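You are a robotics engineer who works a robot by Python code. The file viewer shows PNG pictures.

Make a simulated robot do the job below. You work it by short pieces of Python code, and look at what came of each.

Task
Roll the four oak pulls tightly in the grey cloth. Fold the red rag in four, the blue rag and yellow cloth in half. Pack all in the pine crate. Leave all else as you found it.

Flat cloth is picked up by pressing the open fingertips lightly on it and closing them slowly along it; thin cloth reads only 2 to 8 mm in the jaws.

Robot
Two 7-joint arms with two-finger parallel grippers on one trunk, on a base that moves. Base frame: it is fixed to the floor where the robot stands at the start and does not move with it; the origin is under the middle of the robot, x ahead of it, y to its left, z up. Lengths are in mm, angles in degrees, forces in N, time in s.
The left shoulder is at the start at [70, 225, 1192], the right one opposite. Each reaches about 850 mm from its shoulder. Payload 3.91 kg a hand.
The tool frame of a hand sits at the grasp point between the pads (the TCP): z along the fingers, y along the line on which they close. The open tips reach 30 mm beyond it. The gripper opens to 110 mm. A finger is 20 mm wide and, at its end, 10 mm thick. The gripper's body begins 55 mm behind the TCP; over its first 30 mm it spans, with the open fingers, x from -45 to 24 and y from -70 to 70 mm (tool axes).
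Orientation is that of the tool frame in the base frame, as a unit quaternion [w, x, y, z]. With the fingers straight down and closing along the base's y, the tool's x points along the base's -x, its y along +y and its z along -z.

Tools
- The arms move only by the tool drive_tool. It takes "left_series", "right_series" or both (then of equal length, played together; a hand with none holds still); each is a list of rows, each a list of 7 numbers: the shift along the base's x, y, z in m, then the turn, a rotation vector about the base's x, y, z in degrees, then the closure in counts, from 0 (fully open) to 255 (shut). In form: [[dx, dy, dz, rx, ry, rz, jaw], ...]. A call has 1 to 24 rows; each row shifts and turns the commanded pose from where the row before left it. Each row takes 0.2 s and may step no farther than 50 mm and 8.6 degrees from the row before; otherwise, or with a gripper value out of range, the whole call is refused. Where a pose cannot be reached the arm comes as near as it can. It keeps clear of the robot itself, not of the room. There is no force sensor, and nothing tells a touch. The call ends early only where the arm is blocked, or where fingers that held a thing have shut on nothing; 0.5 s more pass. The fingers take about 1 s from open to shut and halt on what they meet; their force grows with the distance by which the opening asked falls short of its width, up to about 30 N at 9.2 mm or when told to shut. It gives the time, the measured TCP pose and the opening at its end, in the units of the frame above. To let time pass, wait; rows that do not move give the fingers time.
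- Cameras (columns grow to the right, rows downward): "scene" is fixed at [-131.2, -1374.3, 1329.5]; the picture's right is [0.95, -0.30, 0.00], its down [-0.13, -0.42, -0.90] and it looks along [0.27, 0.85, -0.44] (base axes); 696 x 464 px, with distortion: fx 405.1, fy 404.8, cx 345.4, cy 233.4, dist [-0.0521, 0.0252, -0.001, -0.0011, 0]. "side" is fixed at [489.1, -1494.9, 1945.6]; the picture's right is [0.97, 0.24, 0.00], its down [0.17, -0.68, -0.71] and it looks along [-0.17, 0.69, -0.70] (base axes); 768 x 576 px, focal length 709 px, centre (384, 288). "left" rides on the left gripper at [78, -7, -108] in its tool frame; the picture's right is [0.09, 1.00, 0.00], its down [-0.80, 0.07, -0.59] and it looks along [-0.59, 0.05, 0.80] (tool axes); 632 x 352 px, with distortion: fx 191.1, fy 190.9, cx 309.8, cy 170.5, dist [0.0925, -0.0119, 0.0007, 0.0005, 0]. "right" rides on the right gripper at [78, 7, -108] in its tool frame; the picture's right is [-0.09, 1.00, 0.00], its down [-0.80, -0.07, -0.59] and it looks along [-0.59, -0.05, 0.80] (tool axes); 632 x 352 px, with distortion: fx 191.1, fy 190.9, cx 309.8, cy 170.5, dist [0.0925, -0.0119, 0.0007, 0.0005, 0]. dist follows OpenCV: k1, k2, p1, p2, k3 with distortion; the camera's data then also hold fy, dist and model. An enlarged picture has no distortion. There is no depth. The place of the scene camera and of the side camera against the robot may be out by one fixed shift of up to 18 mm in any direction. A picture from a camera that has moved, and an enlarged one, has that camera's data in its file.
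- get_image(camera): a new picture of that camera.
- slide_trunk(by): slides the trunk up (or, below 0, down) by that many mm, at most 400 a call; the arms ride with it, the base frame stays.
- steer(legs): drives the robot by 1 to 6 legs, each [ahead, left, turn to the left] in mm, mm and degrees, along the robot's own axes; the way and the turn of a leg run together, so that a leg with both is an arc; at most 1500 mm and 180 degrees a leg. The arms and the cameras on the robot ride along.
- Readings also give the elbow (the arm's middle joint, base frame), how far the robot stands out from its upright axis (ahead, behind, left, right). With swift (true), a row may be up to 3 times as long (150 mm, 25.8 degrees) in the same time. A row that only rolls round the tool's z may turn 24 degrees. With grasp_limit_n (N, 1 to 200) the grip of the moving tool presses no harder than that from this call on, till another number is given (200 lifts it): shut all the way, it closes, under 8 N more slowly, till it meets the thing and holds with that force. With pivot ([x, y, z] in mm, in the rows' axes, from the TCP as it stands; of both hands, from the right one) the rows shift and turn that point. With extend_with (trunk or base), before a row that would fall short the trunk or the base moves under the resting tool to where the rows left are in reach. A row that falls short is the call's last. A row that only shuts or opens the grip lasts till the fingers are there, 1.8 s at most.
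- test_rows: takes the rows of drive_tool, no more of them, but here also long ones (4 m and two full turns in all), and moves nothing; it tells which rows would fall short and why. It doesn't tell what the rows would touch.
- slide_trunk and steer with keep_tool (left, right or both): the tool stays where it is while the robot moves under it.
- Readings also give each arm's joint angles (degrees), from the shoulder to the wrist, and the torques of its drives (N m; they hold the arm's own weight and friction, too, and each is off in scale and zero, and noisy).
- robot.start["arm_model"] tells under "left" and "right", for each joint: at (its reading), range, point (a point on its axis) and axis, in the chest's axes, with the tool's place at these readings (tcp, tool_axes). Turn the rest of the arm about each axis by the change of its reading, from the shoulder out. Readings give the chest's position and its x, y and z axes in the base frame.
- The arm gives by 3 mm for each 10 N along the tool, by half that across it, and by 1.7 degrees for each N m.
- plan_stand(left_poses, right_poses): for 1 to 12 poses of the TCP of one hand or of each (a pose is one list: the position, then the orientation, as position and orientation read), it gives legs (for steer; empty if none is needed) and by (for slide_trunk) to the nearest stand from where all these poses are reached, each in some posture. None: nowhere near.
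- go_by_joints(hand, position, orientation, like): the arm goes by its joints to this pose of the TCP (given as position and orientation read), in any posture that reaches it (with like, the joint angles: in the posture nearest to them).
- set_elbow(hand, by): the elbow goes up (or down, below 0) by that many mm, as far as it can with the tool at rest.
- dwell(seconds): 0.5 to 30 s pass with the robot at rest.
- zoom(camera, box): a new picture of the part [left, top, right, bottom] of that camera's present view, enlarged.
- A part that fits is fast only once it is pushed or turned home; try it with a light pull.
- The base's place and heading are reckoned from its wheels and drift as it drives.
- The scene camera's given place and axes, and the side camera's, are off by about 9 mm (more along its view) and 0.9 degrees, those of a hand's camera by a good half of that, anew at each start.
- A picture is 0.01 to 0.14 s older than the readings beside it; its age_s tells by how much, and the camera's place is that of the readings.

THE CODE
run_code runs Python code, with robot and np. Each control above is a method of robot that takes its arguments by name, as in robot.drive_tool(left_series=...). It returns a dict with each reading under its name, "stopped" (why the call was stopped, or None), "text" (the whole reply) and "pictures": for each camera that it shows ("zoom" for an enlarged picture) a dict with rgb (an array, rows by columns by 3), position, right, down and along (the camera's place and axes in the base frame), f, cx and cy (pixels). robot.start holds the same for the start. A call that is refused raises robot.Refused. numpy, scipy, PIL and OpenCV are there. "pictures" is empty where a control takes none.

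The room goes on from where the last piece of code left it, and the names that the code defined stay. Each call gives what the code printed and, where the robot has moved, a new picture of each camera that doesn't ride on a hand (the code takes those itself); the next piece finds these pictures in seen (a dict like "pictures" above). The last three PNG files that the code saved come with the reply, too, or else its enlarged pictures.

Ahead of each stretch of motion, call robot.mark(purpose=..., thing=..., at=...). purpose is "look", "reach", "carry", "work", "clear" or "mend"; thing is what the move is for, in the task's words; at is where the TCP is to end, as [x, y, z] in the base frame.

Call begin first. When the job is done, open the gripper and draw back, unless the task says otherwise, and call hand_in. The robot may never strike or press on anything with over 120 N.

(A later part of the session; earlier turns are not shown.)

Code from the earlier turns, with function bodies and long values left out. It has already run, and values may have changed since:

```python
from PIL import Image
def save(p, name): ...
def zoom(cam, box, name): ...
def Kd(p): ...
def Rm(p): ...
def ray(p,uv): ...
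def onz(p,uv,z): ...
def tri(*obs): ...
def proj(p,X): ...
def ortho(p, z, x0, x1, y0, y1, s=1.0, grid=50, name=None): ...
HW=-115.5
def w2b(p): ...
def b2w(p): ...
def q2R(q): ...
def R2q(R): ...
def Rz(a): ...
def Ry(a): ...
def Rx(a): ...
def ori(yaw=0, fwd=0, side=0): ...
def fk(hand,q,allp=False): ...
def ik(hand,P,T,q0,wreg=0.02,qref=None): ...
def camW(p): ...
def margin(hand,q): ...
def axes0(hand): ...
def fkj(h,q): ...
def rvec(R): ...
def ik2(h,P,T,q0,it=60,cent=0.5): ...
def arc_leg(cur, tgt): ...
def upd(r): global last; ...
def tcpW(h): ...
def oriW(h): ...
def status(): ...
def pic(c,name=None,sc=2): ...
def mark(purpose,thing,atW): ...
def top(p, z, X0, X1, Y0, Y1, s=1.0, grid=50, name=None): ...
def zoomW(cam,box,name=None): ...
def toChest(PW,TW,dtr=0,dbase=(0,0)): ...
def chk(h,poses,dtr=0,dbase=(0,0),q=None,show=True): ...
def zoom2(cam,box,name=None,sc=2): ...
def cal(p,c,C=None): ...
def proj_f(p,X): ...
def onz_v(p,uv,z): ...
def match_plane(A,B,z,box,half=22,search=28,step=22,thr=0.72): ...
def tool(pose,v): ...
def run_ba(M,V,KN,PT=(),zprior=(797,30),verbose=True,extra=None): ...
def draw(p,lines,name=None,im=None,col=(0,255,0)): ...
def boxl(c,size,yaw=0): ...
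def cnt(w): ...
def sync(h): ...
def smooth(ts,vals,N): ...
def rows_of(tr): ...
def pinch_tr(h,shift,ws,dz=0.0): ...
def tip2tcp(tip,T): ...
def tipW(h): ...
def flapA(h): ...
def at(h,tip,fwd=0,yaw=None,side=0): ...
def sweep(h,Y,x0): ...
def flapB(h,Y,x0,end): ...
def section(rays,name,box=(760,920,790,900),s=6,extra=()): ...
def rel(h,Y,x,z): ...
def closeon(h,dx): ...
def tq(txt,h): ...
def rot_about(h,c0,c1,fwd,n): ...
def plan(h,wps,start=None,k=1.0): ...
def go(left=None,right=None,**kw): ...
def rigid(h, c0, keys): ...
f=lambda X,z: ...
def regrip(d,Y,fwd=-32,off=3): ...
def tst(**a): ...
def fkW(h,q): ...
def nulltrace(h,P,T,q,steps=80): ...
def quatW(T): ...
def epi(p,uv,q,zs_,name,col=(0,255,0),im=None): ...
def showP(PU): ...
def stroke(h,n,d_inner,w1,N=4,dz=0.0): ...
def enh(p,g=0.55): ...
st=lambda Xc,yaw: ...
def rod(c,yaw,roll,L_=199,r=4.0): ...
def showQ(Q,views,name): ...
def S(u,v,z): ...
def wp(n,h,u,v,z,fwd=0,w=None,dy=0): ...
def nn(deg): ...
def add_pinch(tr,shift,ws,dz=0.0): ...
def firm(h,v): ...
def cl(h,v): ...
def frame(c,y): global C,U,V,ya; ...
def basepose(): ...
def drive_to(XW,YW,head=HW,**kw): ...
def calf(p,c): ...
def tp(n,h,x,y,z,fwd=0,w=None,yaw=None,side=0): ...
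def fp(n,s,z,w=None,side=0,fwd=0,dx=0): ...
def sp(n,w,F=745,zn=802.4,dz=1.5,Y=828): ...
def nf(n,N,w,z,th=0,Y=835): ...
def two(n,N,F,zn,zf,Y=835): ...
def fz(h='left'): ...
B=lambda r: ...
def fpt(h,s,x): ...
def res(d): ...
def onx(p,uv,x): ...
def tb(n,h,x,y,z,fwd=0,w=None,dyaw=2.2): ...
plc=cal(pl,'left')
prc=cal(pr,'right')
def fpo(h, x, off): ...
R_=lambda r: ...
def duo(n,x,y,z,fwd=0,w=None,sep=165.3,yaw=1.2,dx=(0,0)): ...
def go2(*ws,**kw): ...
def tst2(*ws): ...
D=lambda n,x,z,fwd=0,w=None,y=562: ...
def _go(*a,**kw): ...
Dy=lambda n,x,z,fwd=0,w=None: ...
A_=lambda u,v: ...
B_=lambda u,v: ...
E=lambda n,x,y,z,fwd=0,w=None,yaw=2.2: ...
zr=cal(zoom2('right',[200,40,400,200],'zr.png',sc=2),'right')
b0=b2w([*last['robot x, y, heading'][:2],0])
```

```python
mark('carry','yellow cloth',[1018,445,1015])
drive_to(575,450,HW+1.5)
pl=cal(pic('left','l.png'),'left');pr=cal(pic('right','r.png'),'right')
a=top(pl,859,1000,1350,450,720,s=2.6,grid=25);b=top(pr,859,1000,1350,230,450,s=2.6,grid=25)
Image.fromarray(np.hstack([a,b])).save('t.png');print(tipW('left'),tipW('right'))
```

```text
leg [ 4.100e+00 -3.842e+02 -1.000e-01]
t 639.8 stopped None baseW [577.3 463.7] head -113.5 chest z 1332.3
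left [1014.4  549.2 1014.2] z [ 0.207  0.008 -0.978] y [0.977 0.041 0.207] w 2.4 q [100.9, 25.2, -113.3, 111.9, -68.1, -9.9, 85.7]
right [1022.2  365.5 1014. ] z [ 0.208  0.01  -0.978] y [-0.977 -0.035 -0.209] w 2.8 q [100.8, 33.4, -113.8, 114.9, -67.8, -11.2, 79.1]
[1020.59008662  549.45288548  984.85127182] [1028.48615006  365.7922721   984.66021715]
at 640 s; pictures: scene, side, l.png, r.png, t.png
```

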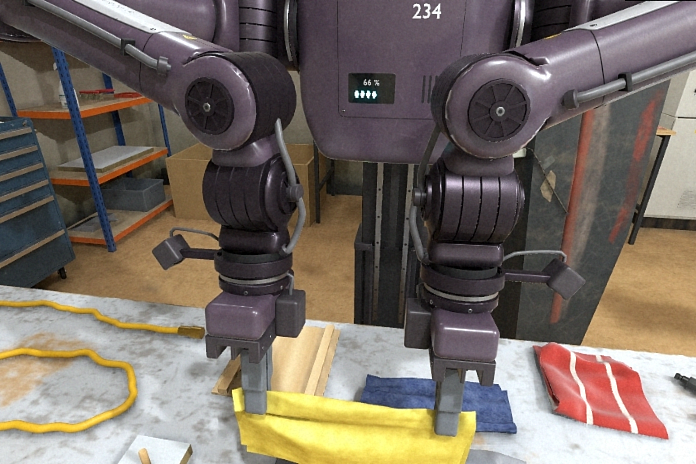

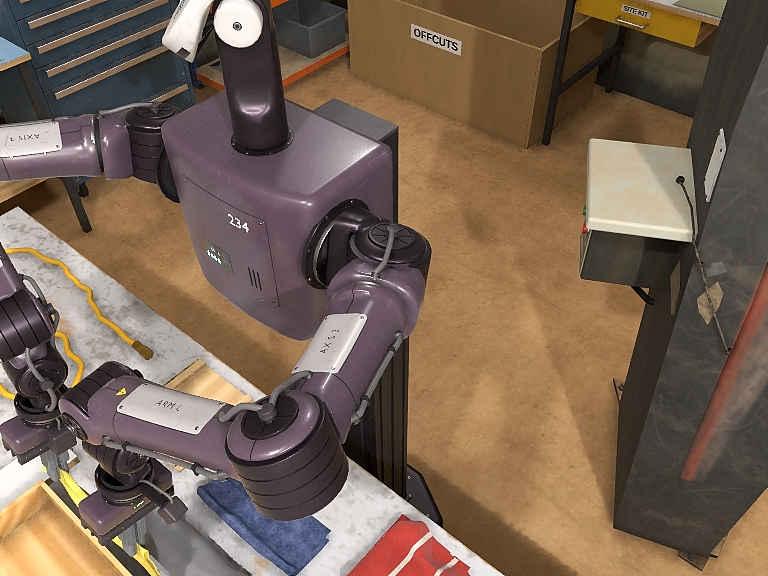

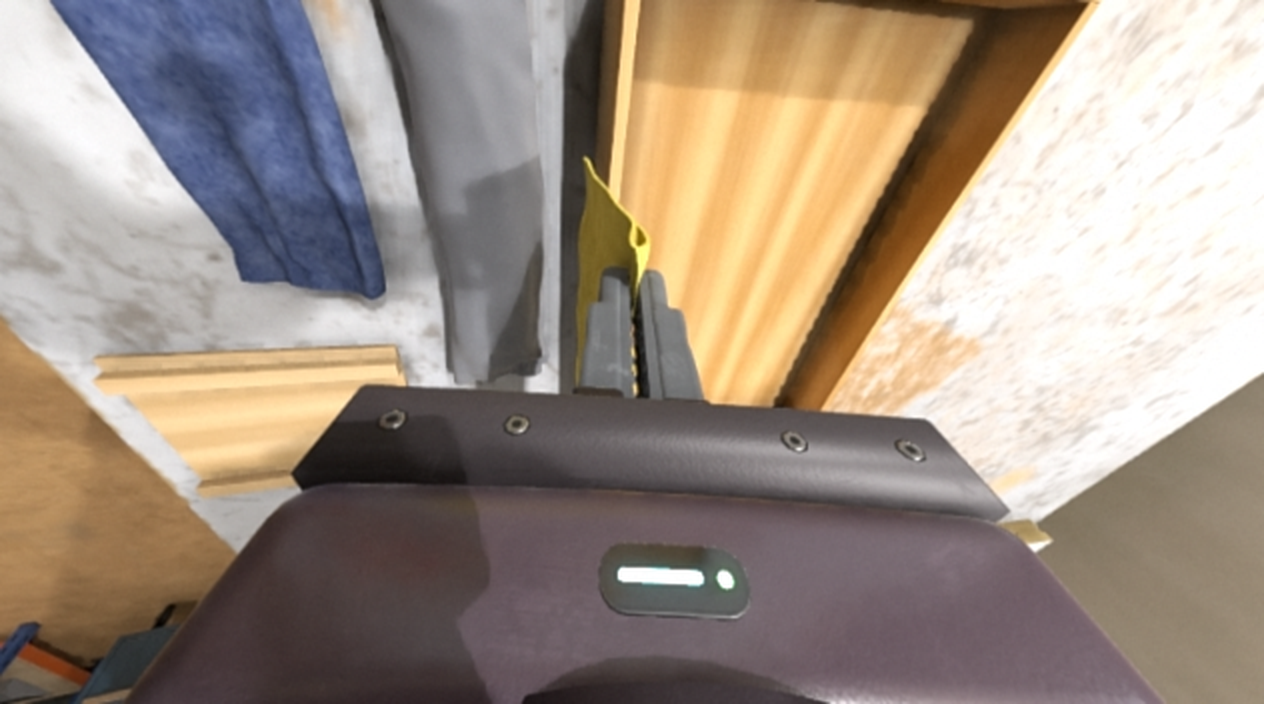

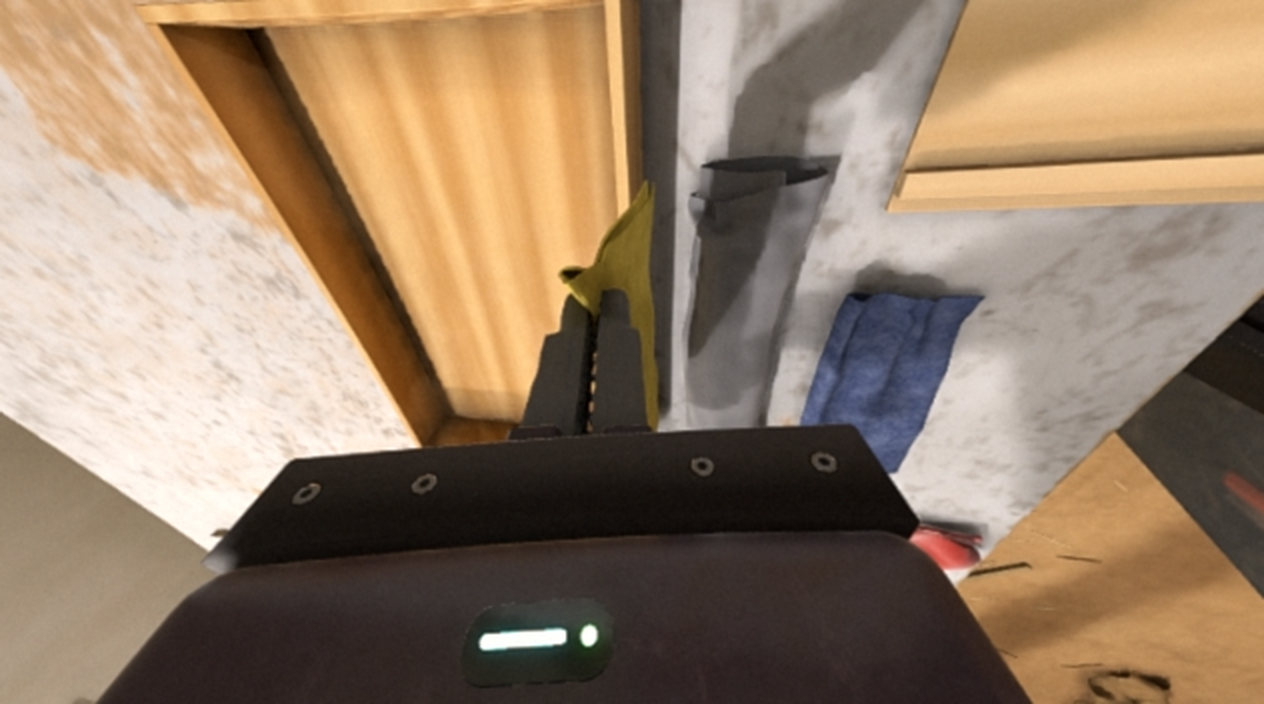

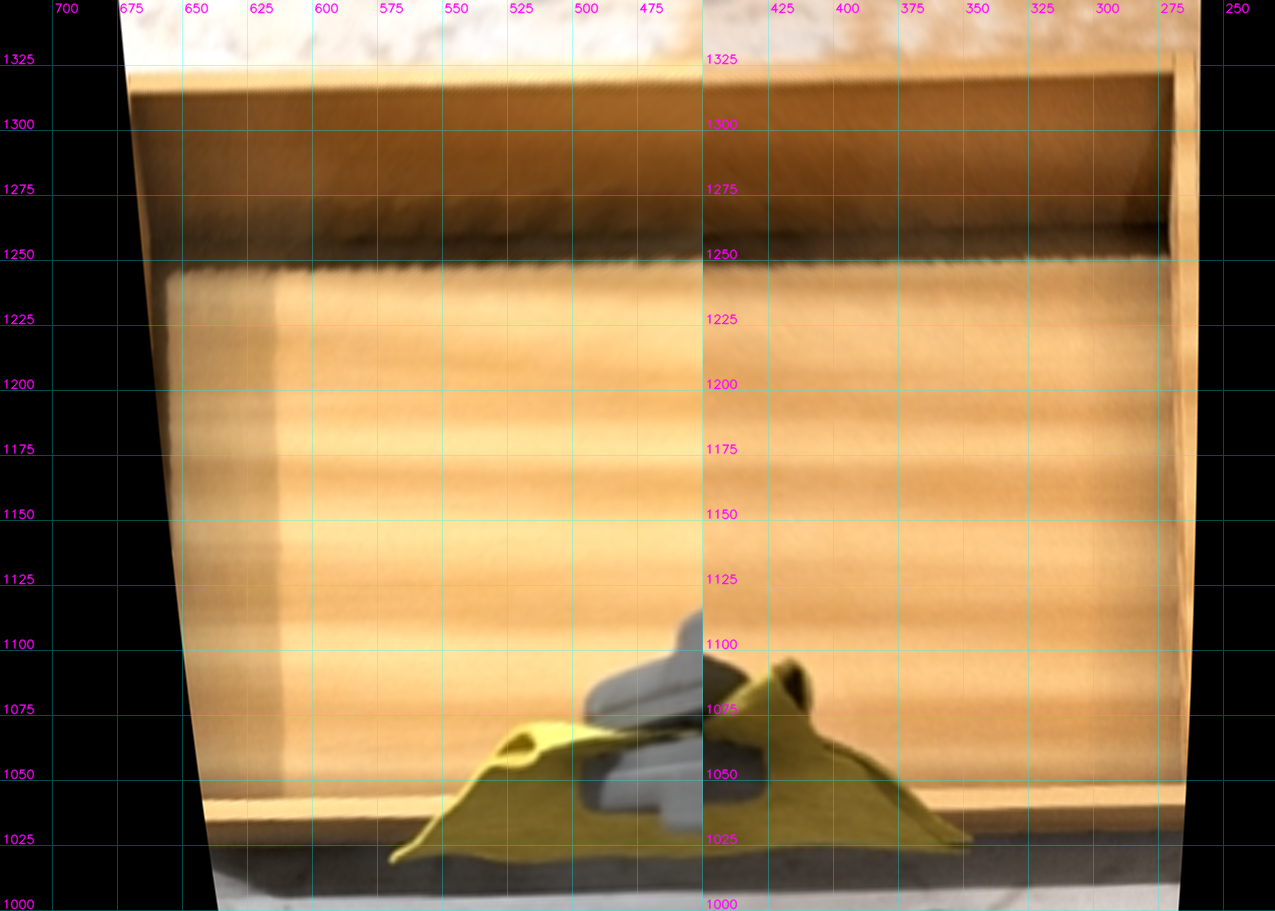

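```python
print(status())
ps=pic('side','s_side.png')
pl=pic('left','s_left.png')
pr=pic('right','s_right.png')
import inspect
```

```text
t 639.8 stopped None baseW [577.3 463.7] head -113.5 chest z 1332.3
left [1014.4  549.2 1014.2] z [ 0.207  0.008 -0.978] y [0.977 0.041 0.207] w 2.4 q [100.9, 25.2, -113.3, 111.9, -68.1, -9.9, 85.7]
right [1022.2  365.5 1014. ] z [ 0.208  0.01  -0.978] y [-0.977 -0.035 -0.209] w 2.8 q [100.8, 33.4, -113.8, 114.9, -67.8, -11.2, 79.1]
None
at 640 s; pictures: s_side.png, s_left.png, s_right.png
```

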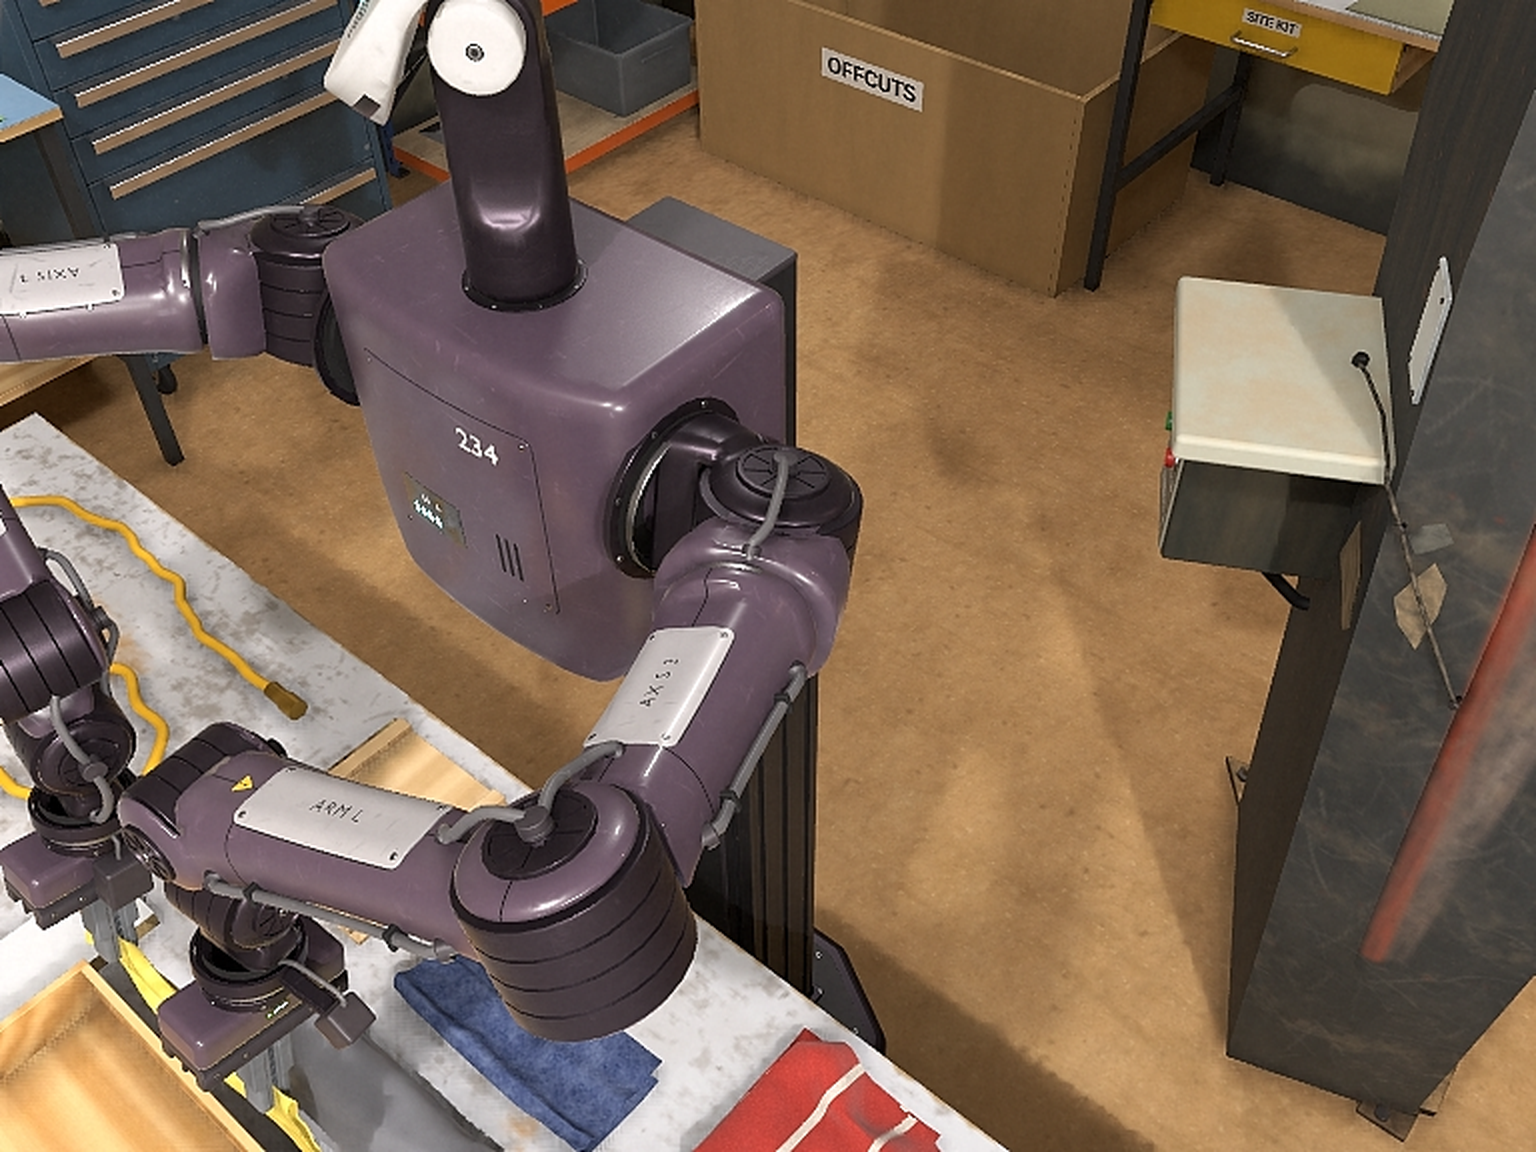

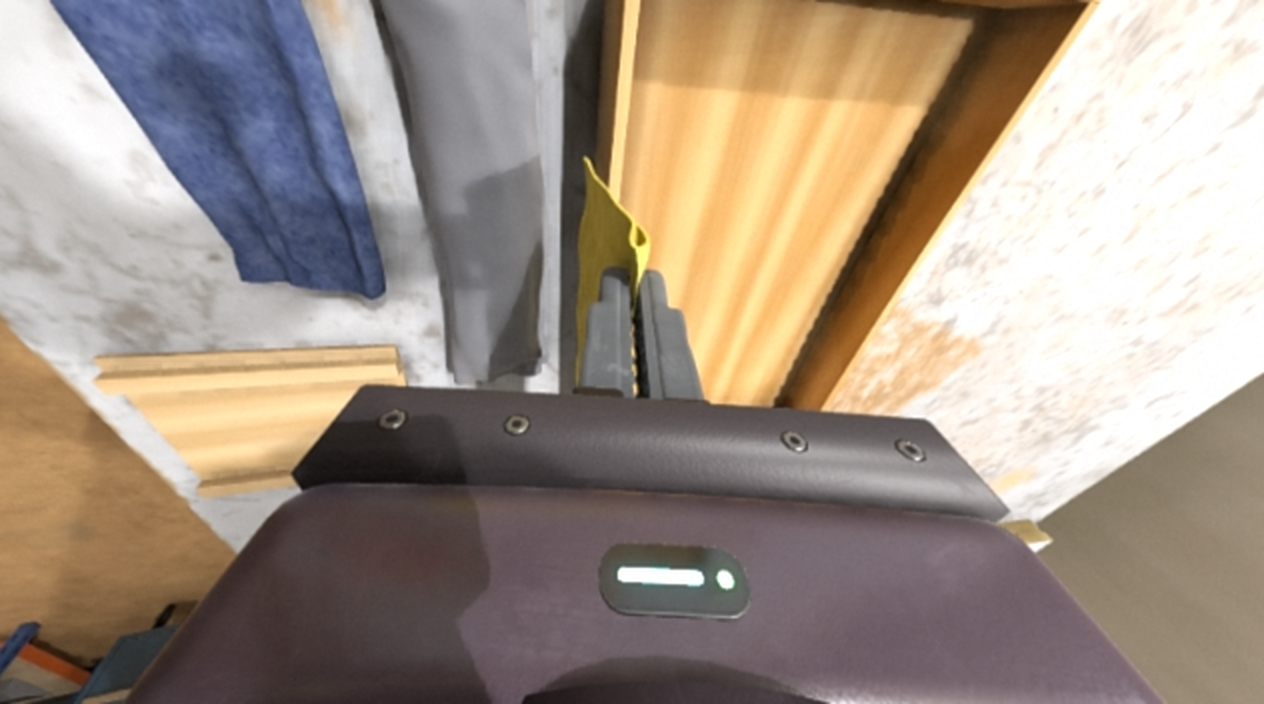

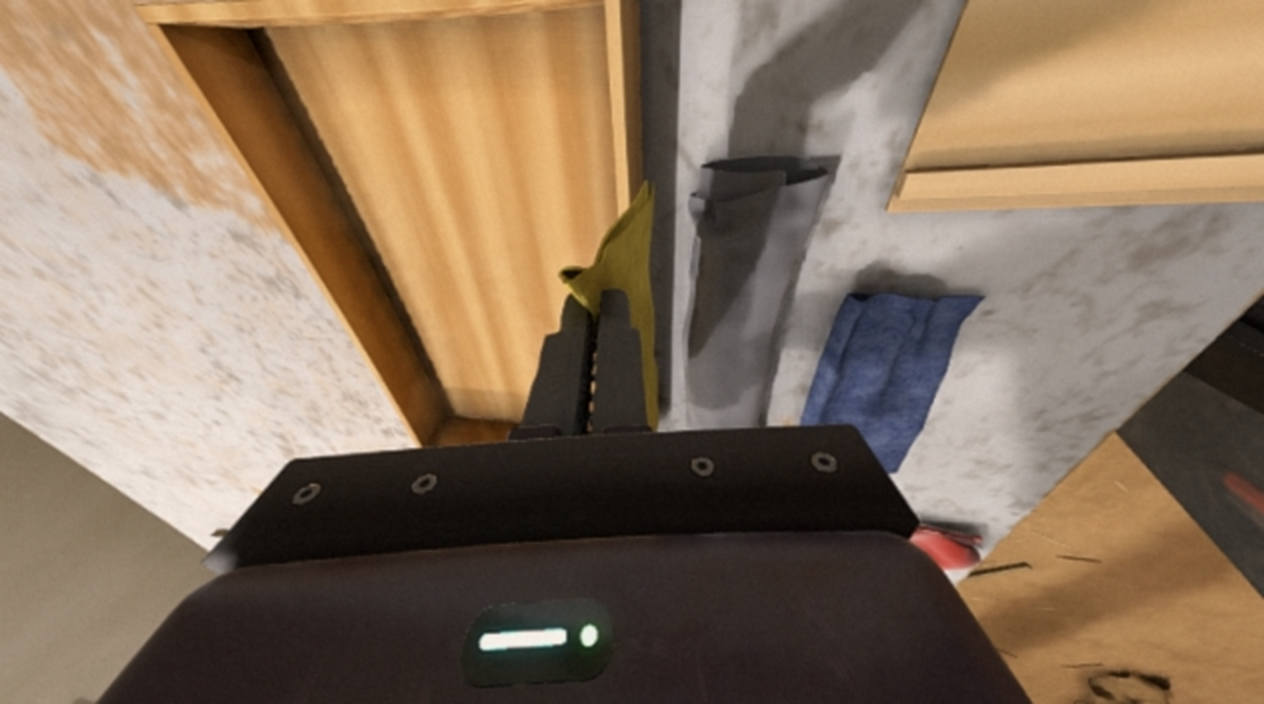

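```python
cl=cal(pl,'left');cr=cal(pr,'right')
a=top(cl,859,980,1380,220,720,1.5,50);b=top(cr,859,980,1380,220,720,1.5,50)
Image.fromarray(np.hstack([a,b])).save('rim.png')
a=top(cl,808,980,1380,220,720,1.5,50);b=top(cr,808,980,1380,220,720,1.5,50)
Image.fromarray(np.hstack([a,b])).save('floor.png')
sc=pic('scene','s_scene.png')
```

```text
at 640 s; pictures: rim.png, floor.png, s_scene.png
```

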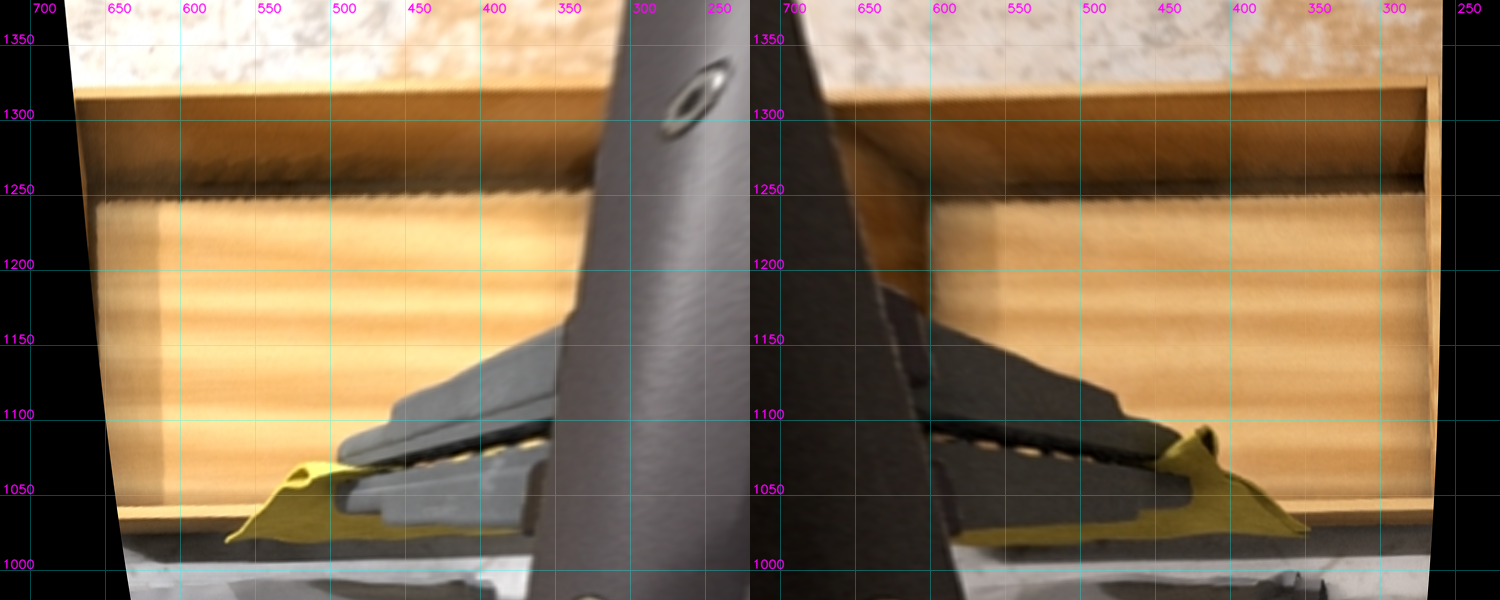

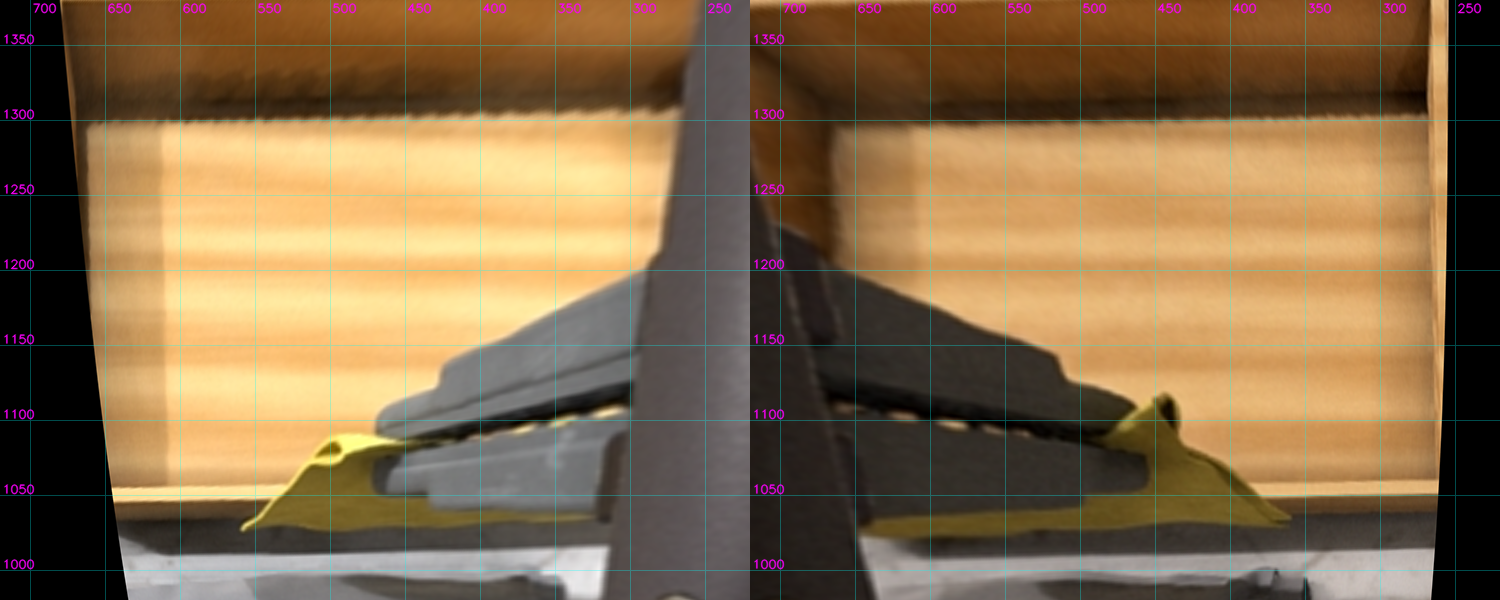

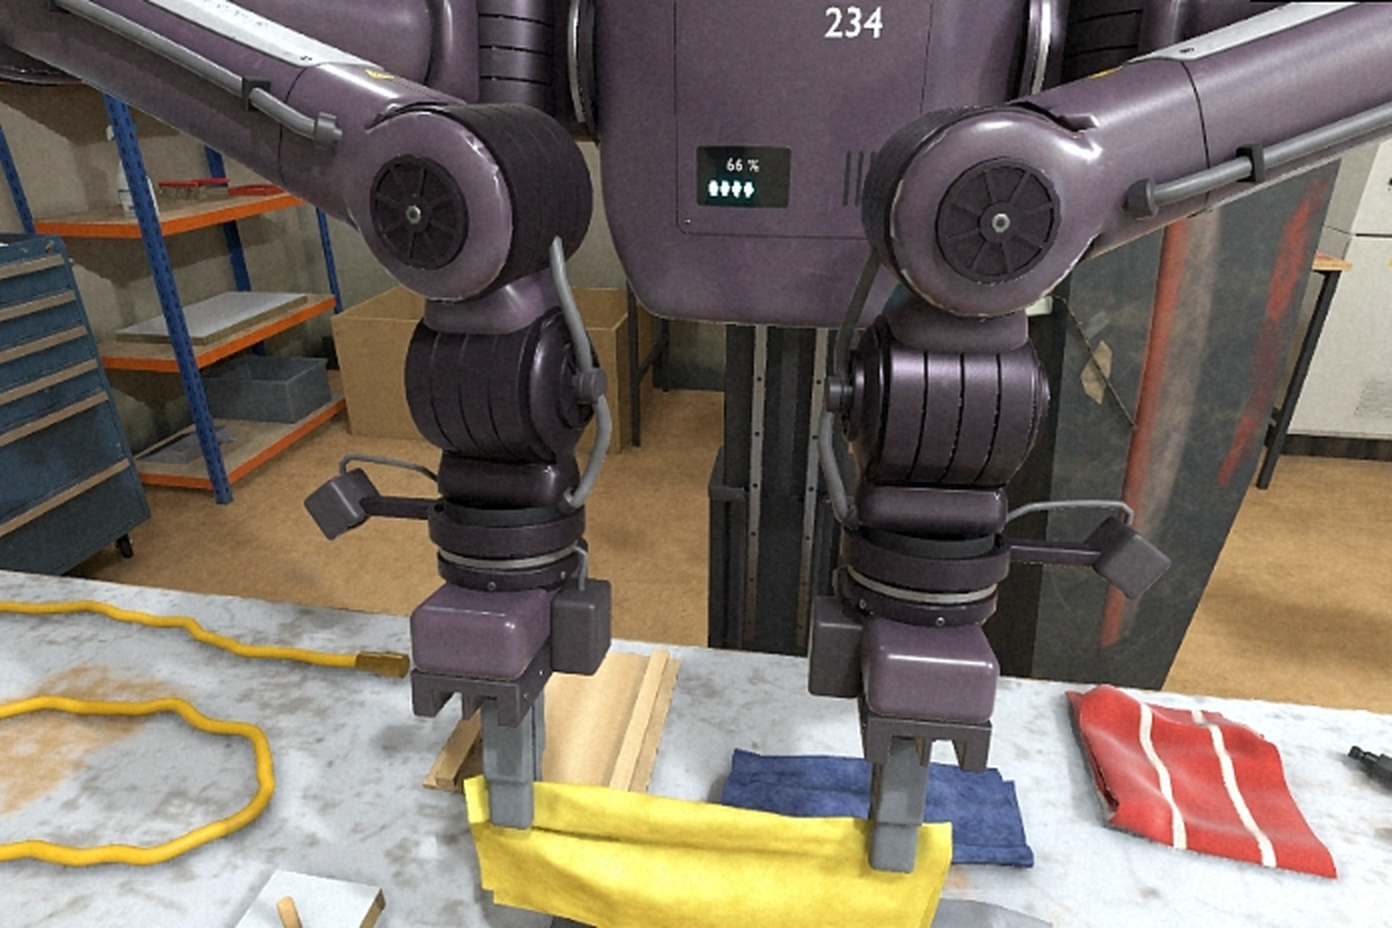

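```python
YC=401
A=[E(3.2,1150,425,984,21,None,1.8),E(3.6,1282,YC,952,30,None,1.4),E(1.4,1284,YC,922,30,None,1.4),E(1.2,1268,YC,898,28,None,1.4),E(2,1228,YC,856,23,None,1.4)]
print(tst2(*A))
B=A+[E(2.2,1187,YC,817,18,None,1.4)]
print(tst2(*B))
for h in('left','right'): chk(h,[(w[h][1],w[h][2]) for w in B])
```

```text
every row is in reach
every row is in reach
left [1136.  517. 1012.] err 0 worst 0 margin 18 [  93.   16. -108.   85.  -66.  -15.   69.] elbow [360. 291.  11.]
left [1265.  493.  978.] err 0 worst 0 margin 25 [ 77.   2. -92.  46. -55. -26.  36.] elbow [360. 219. -65.]
left [1267.  493.  948.] err 0 worst 0 margin 25 [ 68.   2. -77.  42. -50. -38.  19.] elbow [ 347.  217. -109.]
left [1252.  493.  924.] err 0 worst 0 margin 25 [ 61.   2. -68.  43. -47. -44.  11.] elbow [ 334.  221. -137.]
left [1214.  493.  884.] err 0 worst 0 margin 26 [ 54.   3. -63.  46. -47. -49.   7.] elbow [ 316.  225. -167.]
left [1175.  493.  846.] err 0 worst 0 margin 26 [ 48.   3. -59.  48. -48. -52.   5.] elbow [ 298.  227. -191.]
right [1142.  333. 1012.] err 0 worst 0 margin 19 [  91.   37. -104.   95.  -65.  -18.   56.] elbow [ 318. -387.   -0.]
right [1269.  309.  978.] err 0 worst 0 margin 32 [ 76.  30. -90.  65. -52. -24.  28.] elbow [ 329. -353.  -63.]
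right [1271.  309.  948.] err 0 worst 0 margin 34 [ 67.  28. -79.  61. -50. -30.  18.] elbow [ 321. -346. -101.]
right [1256.  309.  924.] err 0 worst 0 margin 34 [ 61.  28. -72.  61. -50. -33.  13.] elbow [ 310. -345. -125.]
right [1219.  309.  884.] err 0 worst 0 margin 32 [ 55.  28. -68.  62. -52. -36.  12.] elbow [ 295. -346. -149.]
right [1180.  309.  846.] err 0 worst 0 margin 31 [ 50.  28. -66.  63. -53. -37.  11.] elbow [ 281. -346. -169.]
at 640 s; pictures: scene, side
```

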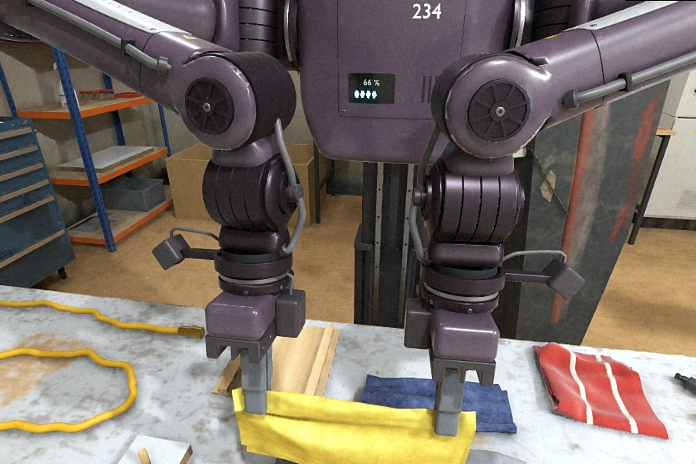

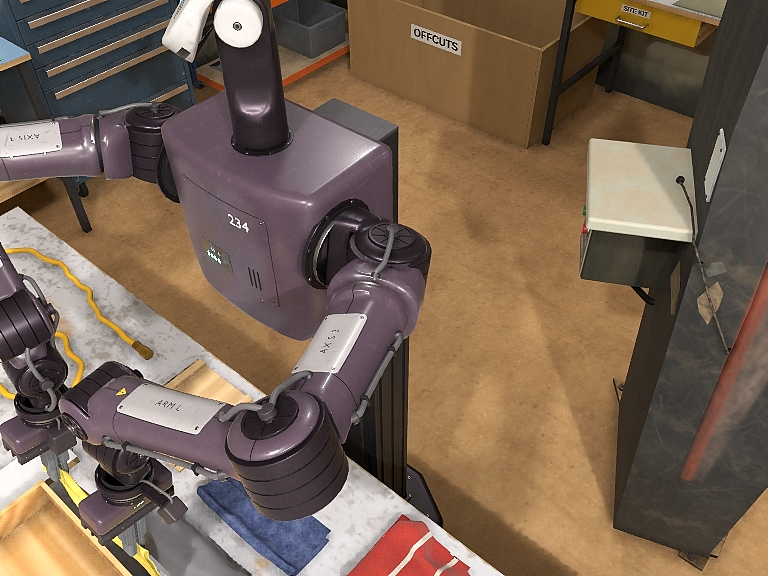

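```python
mark('carry','yellow cloth',(B[-1]['left'][1]))
go2(E(3.4,1150,425,984,21,None,1.8),E(3.6,1270,YC+1,960,29,None,1.4),E(1.8,1283,YC,930,30,None,1.4))
print(status())
pl=pic('left','s_left.png');pr=pic('right','s_right.png')
```

```text
left t 642.6 [1265.9  492.6  955.2] off [ 0.1 -0.1 -0.8] rot [-0.2  0.2 -0.1] w 2.4 q [86, -2, -120, 48, -47, -8, 56] tq [21.26, 1.19, 6.34, -3.14, 0.37, -0.79, 0.09]
right t 642.6 [1270.6  309.2  955.4] off [ 0.3  0.5 -0.6] rot [0.1 0.  0.1] w 2.8 q [89, 24, -119, 67, -41, -11, 45] tq [28.21, 1.05, 6.7, -3.17, 0.7, -0.73, -0.02]
t 642.6 stopped None baseW [577.2 463.7] head -113.5 chest z 1332.5
left [1265.9  492.6  955.2] z [ 0.497  0.009 -0.868] y [0.868 0.021 0.497] w 2.4 q [86.5, -2.5, -120.4, 47.9, -47.2, -8.0, 56.2]
right [1270.6  309.2  955.4] z [ 0.499  0.014 -0.866] y [-0.866 -0.022 -0.499] w 2.8 q [89.2, 24.4, -119.1, 66.6, -41.2, -11.1, 45.2]
None
at 643 s; pictures: scene, side, s_left.png, s_right.png
```

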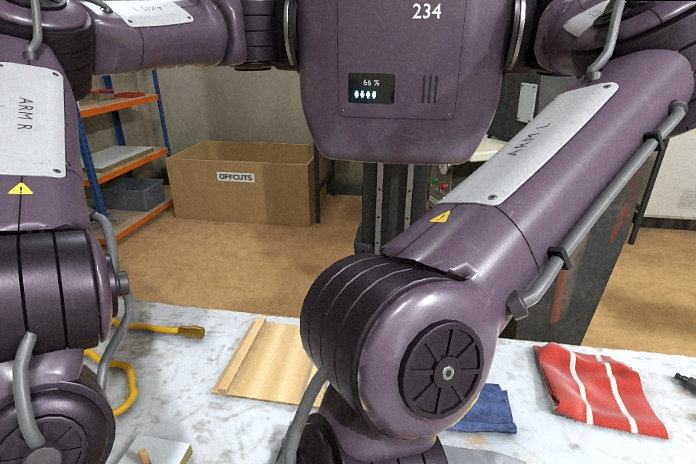

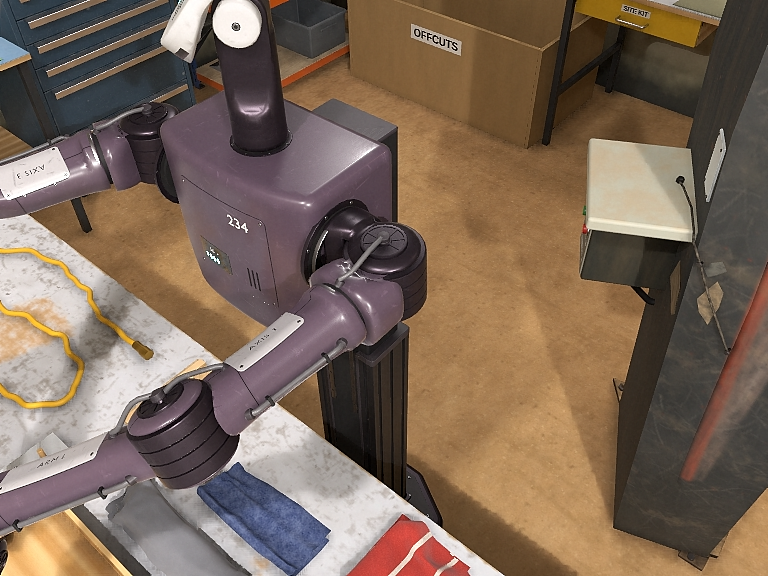

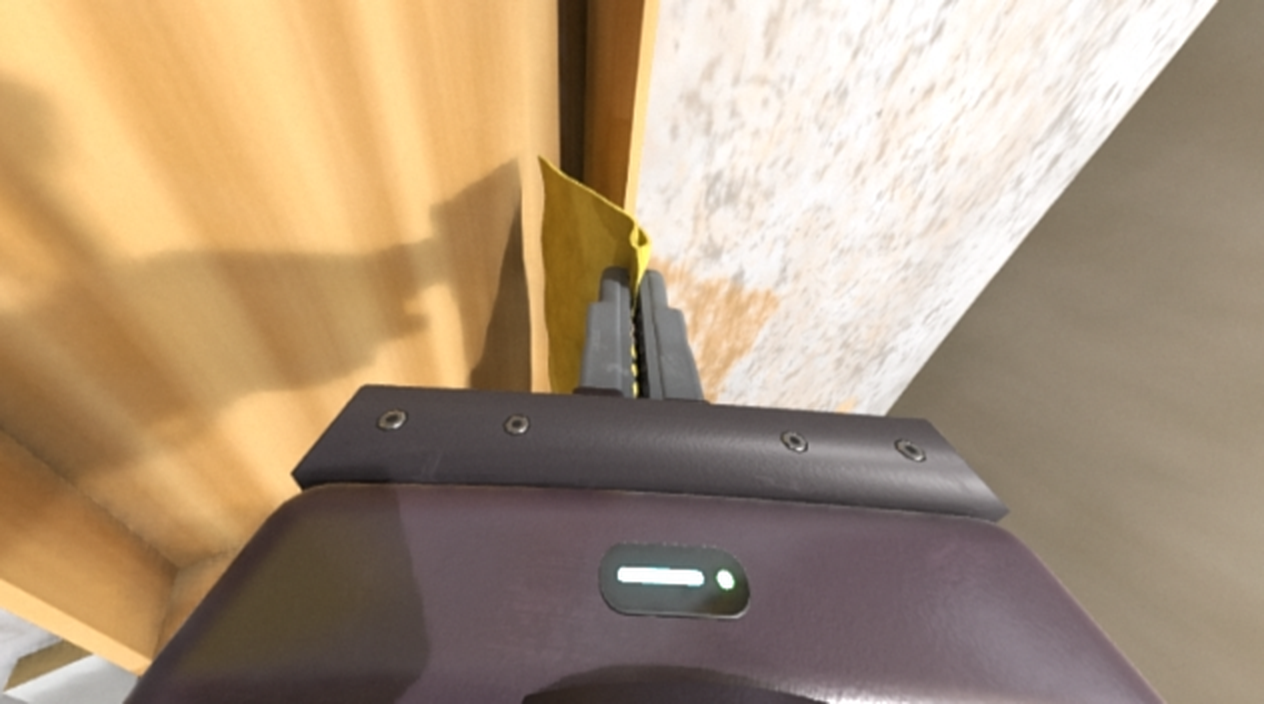

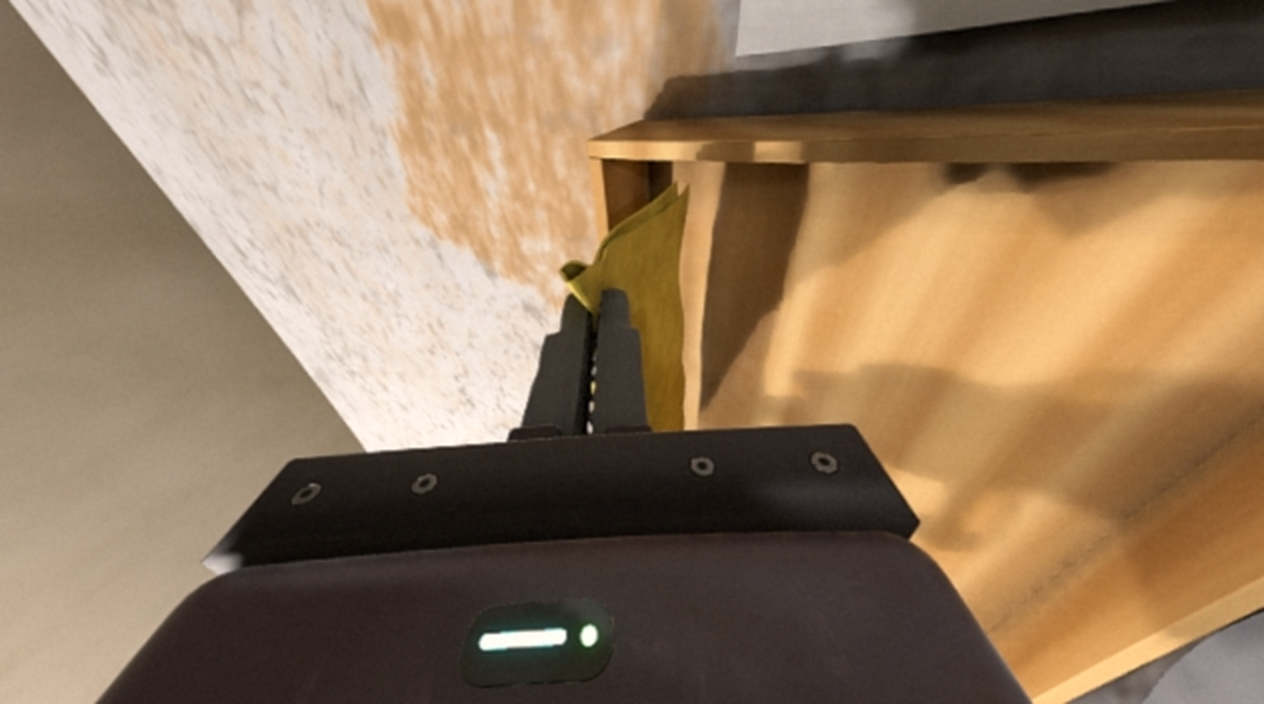

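```python
P=[E(1.3,1274,YC,911,29,None,1.4),E(1.2,1254,YC,886,26,None,1.4),E(1.8,1220,YC,850,22,None,1.4),E(2.2,1187,YC,818,18,None,1.4)]
print(tst2(*P))
go2(*P)
print(status())
pl=pic('left','s_left.png');pr=pic('right','s_right.png')
cl=cal(pl,'left');cr=cal(pr,'right')
a=top(cl,810,1100,1340,240,600,2,50);b=top(cr,810,1100,1340,240,600,2,50)
Image.fromarray(np.hstack([a,b])).save('floor.png')
```

```text
every row is in reach
left t 644.7 [1174.8  493.2  846. ] off [-0.7  0.5 -0.5] rot [-0.2 -0.2 -0.1] w 2.4 q [77, -2, -123, 51, -47, -7, 59] tq [18.89, -0.25, 6.21, -1.98, -0.14, -0.43, -0.01]
right t 644.7 [1180.1  309.4  845.9] off [ 0.1  0.6 -0.6] rot [ 0.3 -0.3 -0.1] w 2.8 q [80, 24, -122, 68, -40, -10, 48] tq [24.9, 1.45, 5.32, -2.86, 0.09, -0.42, -0.11]
t 644.7 stopped None baseW [577.2 463.7] head -113.5 chest z 1333.3
left [1174.8  493.2  846. ] z [ 0.312  0.003 -0.95 ] y [0.95  0.022 0.312] w 2.4 q [76.9, -1.8, -122.6, 50.9, -46.7, -7.0, 58.8]
right [1180.1  309.4  845.9] z [ 0.314  0.012 -0.949] y [-0.949 -0.021 -0.314] w 2.8 q [79.7, 23.8, -122.1, 68.1, -40.3, -10.0, 48.0]
None
at 645 s; pictures: scene, side, s_left.png, s_right.png, floor.png
```

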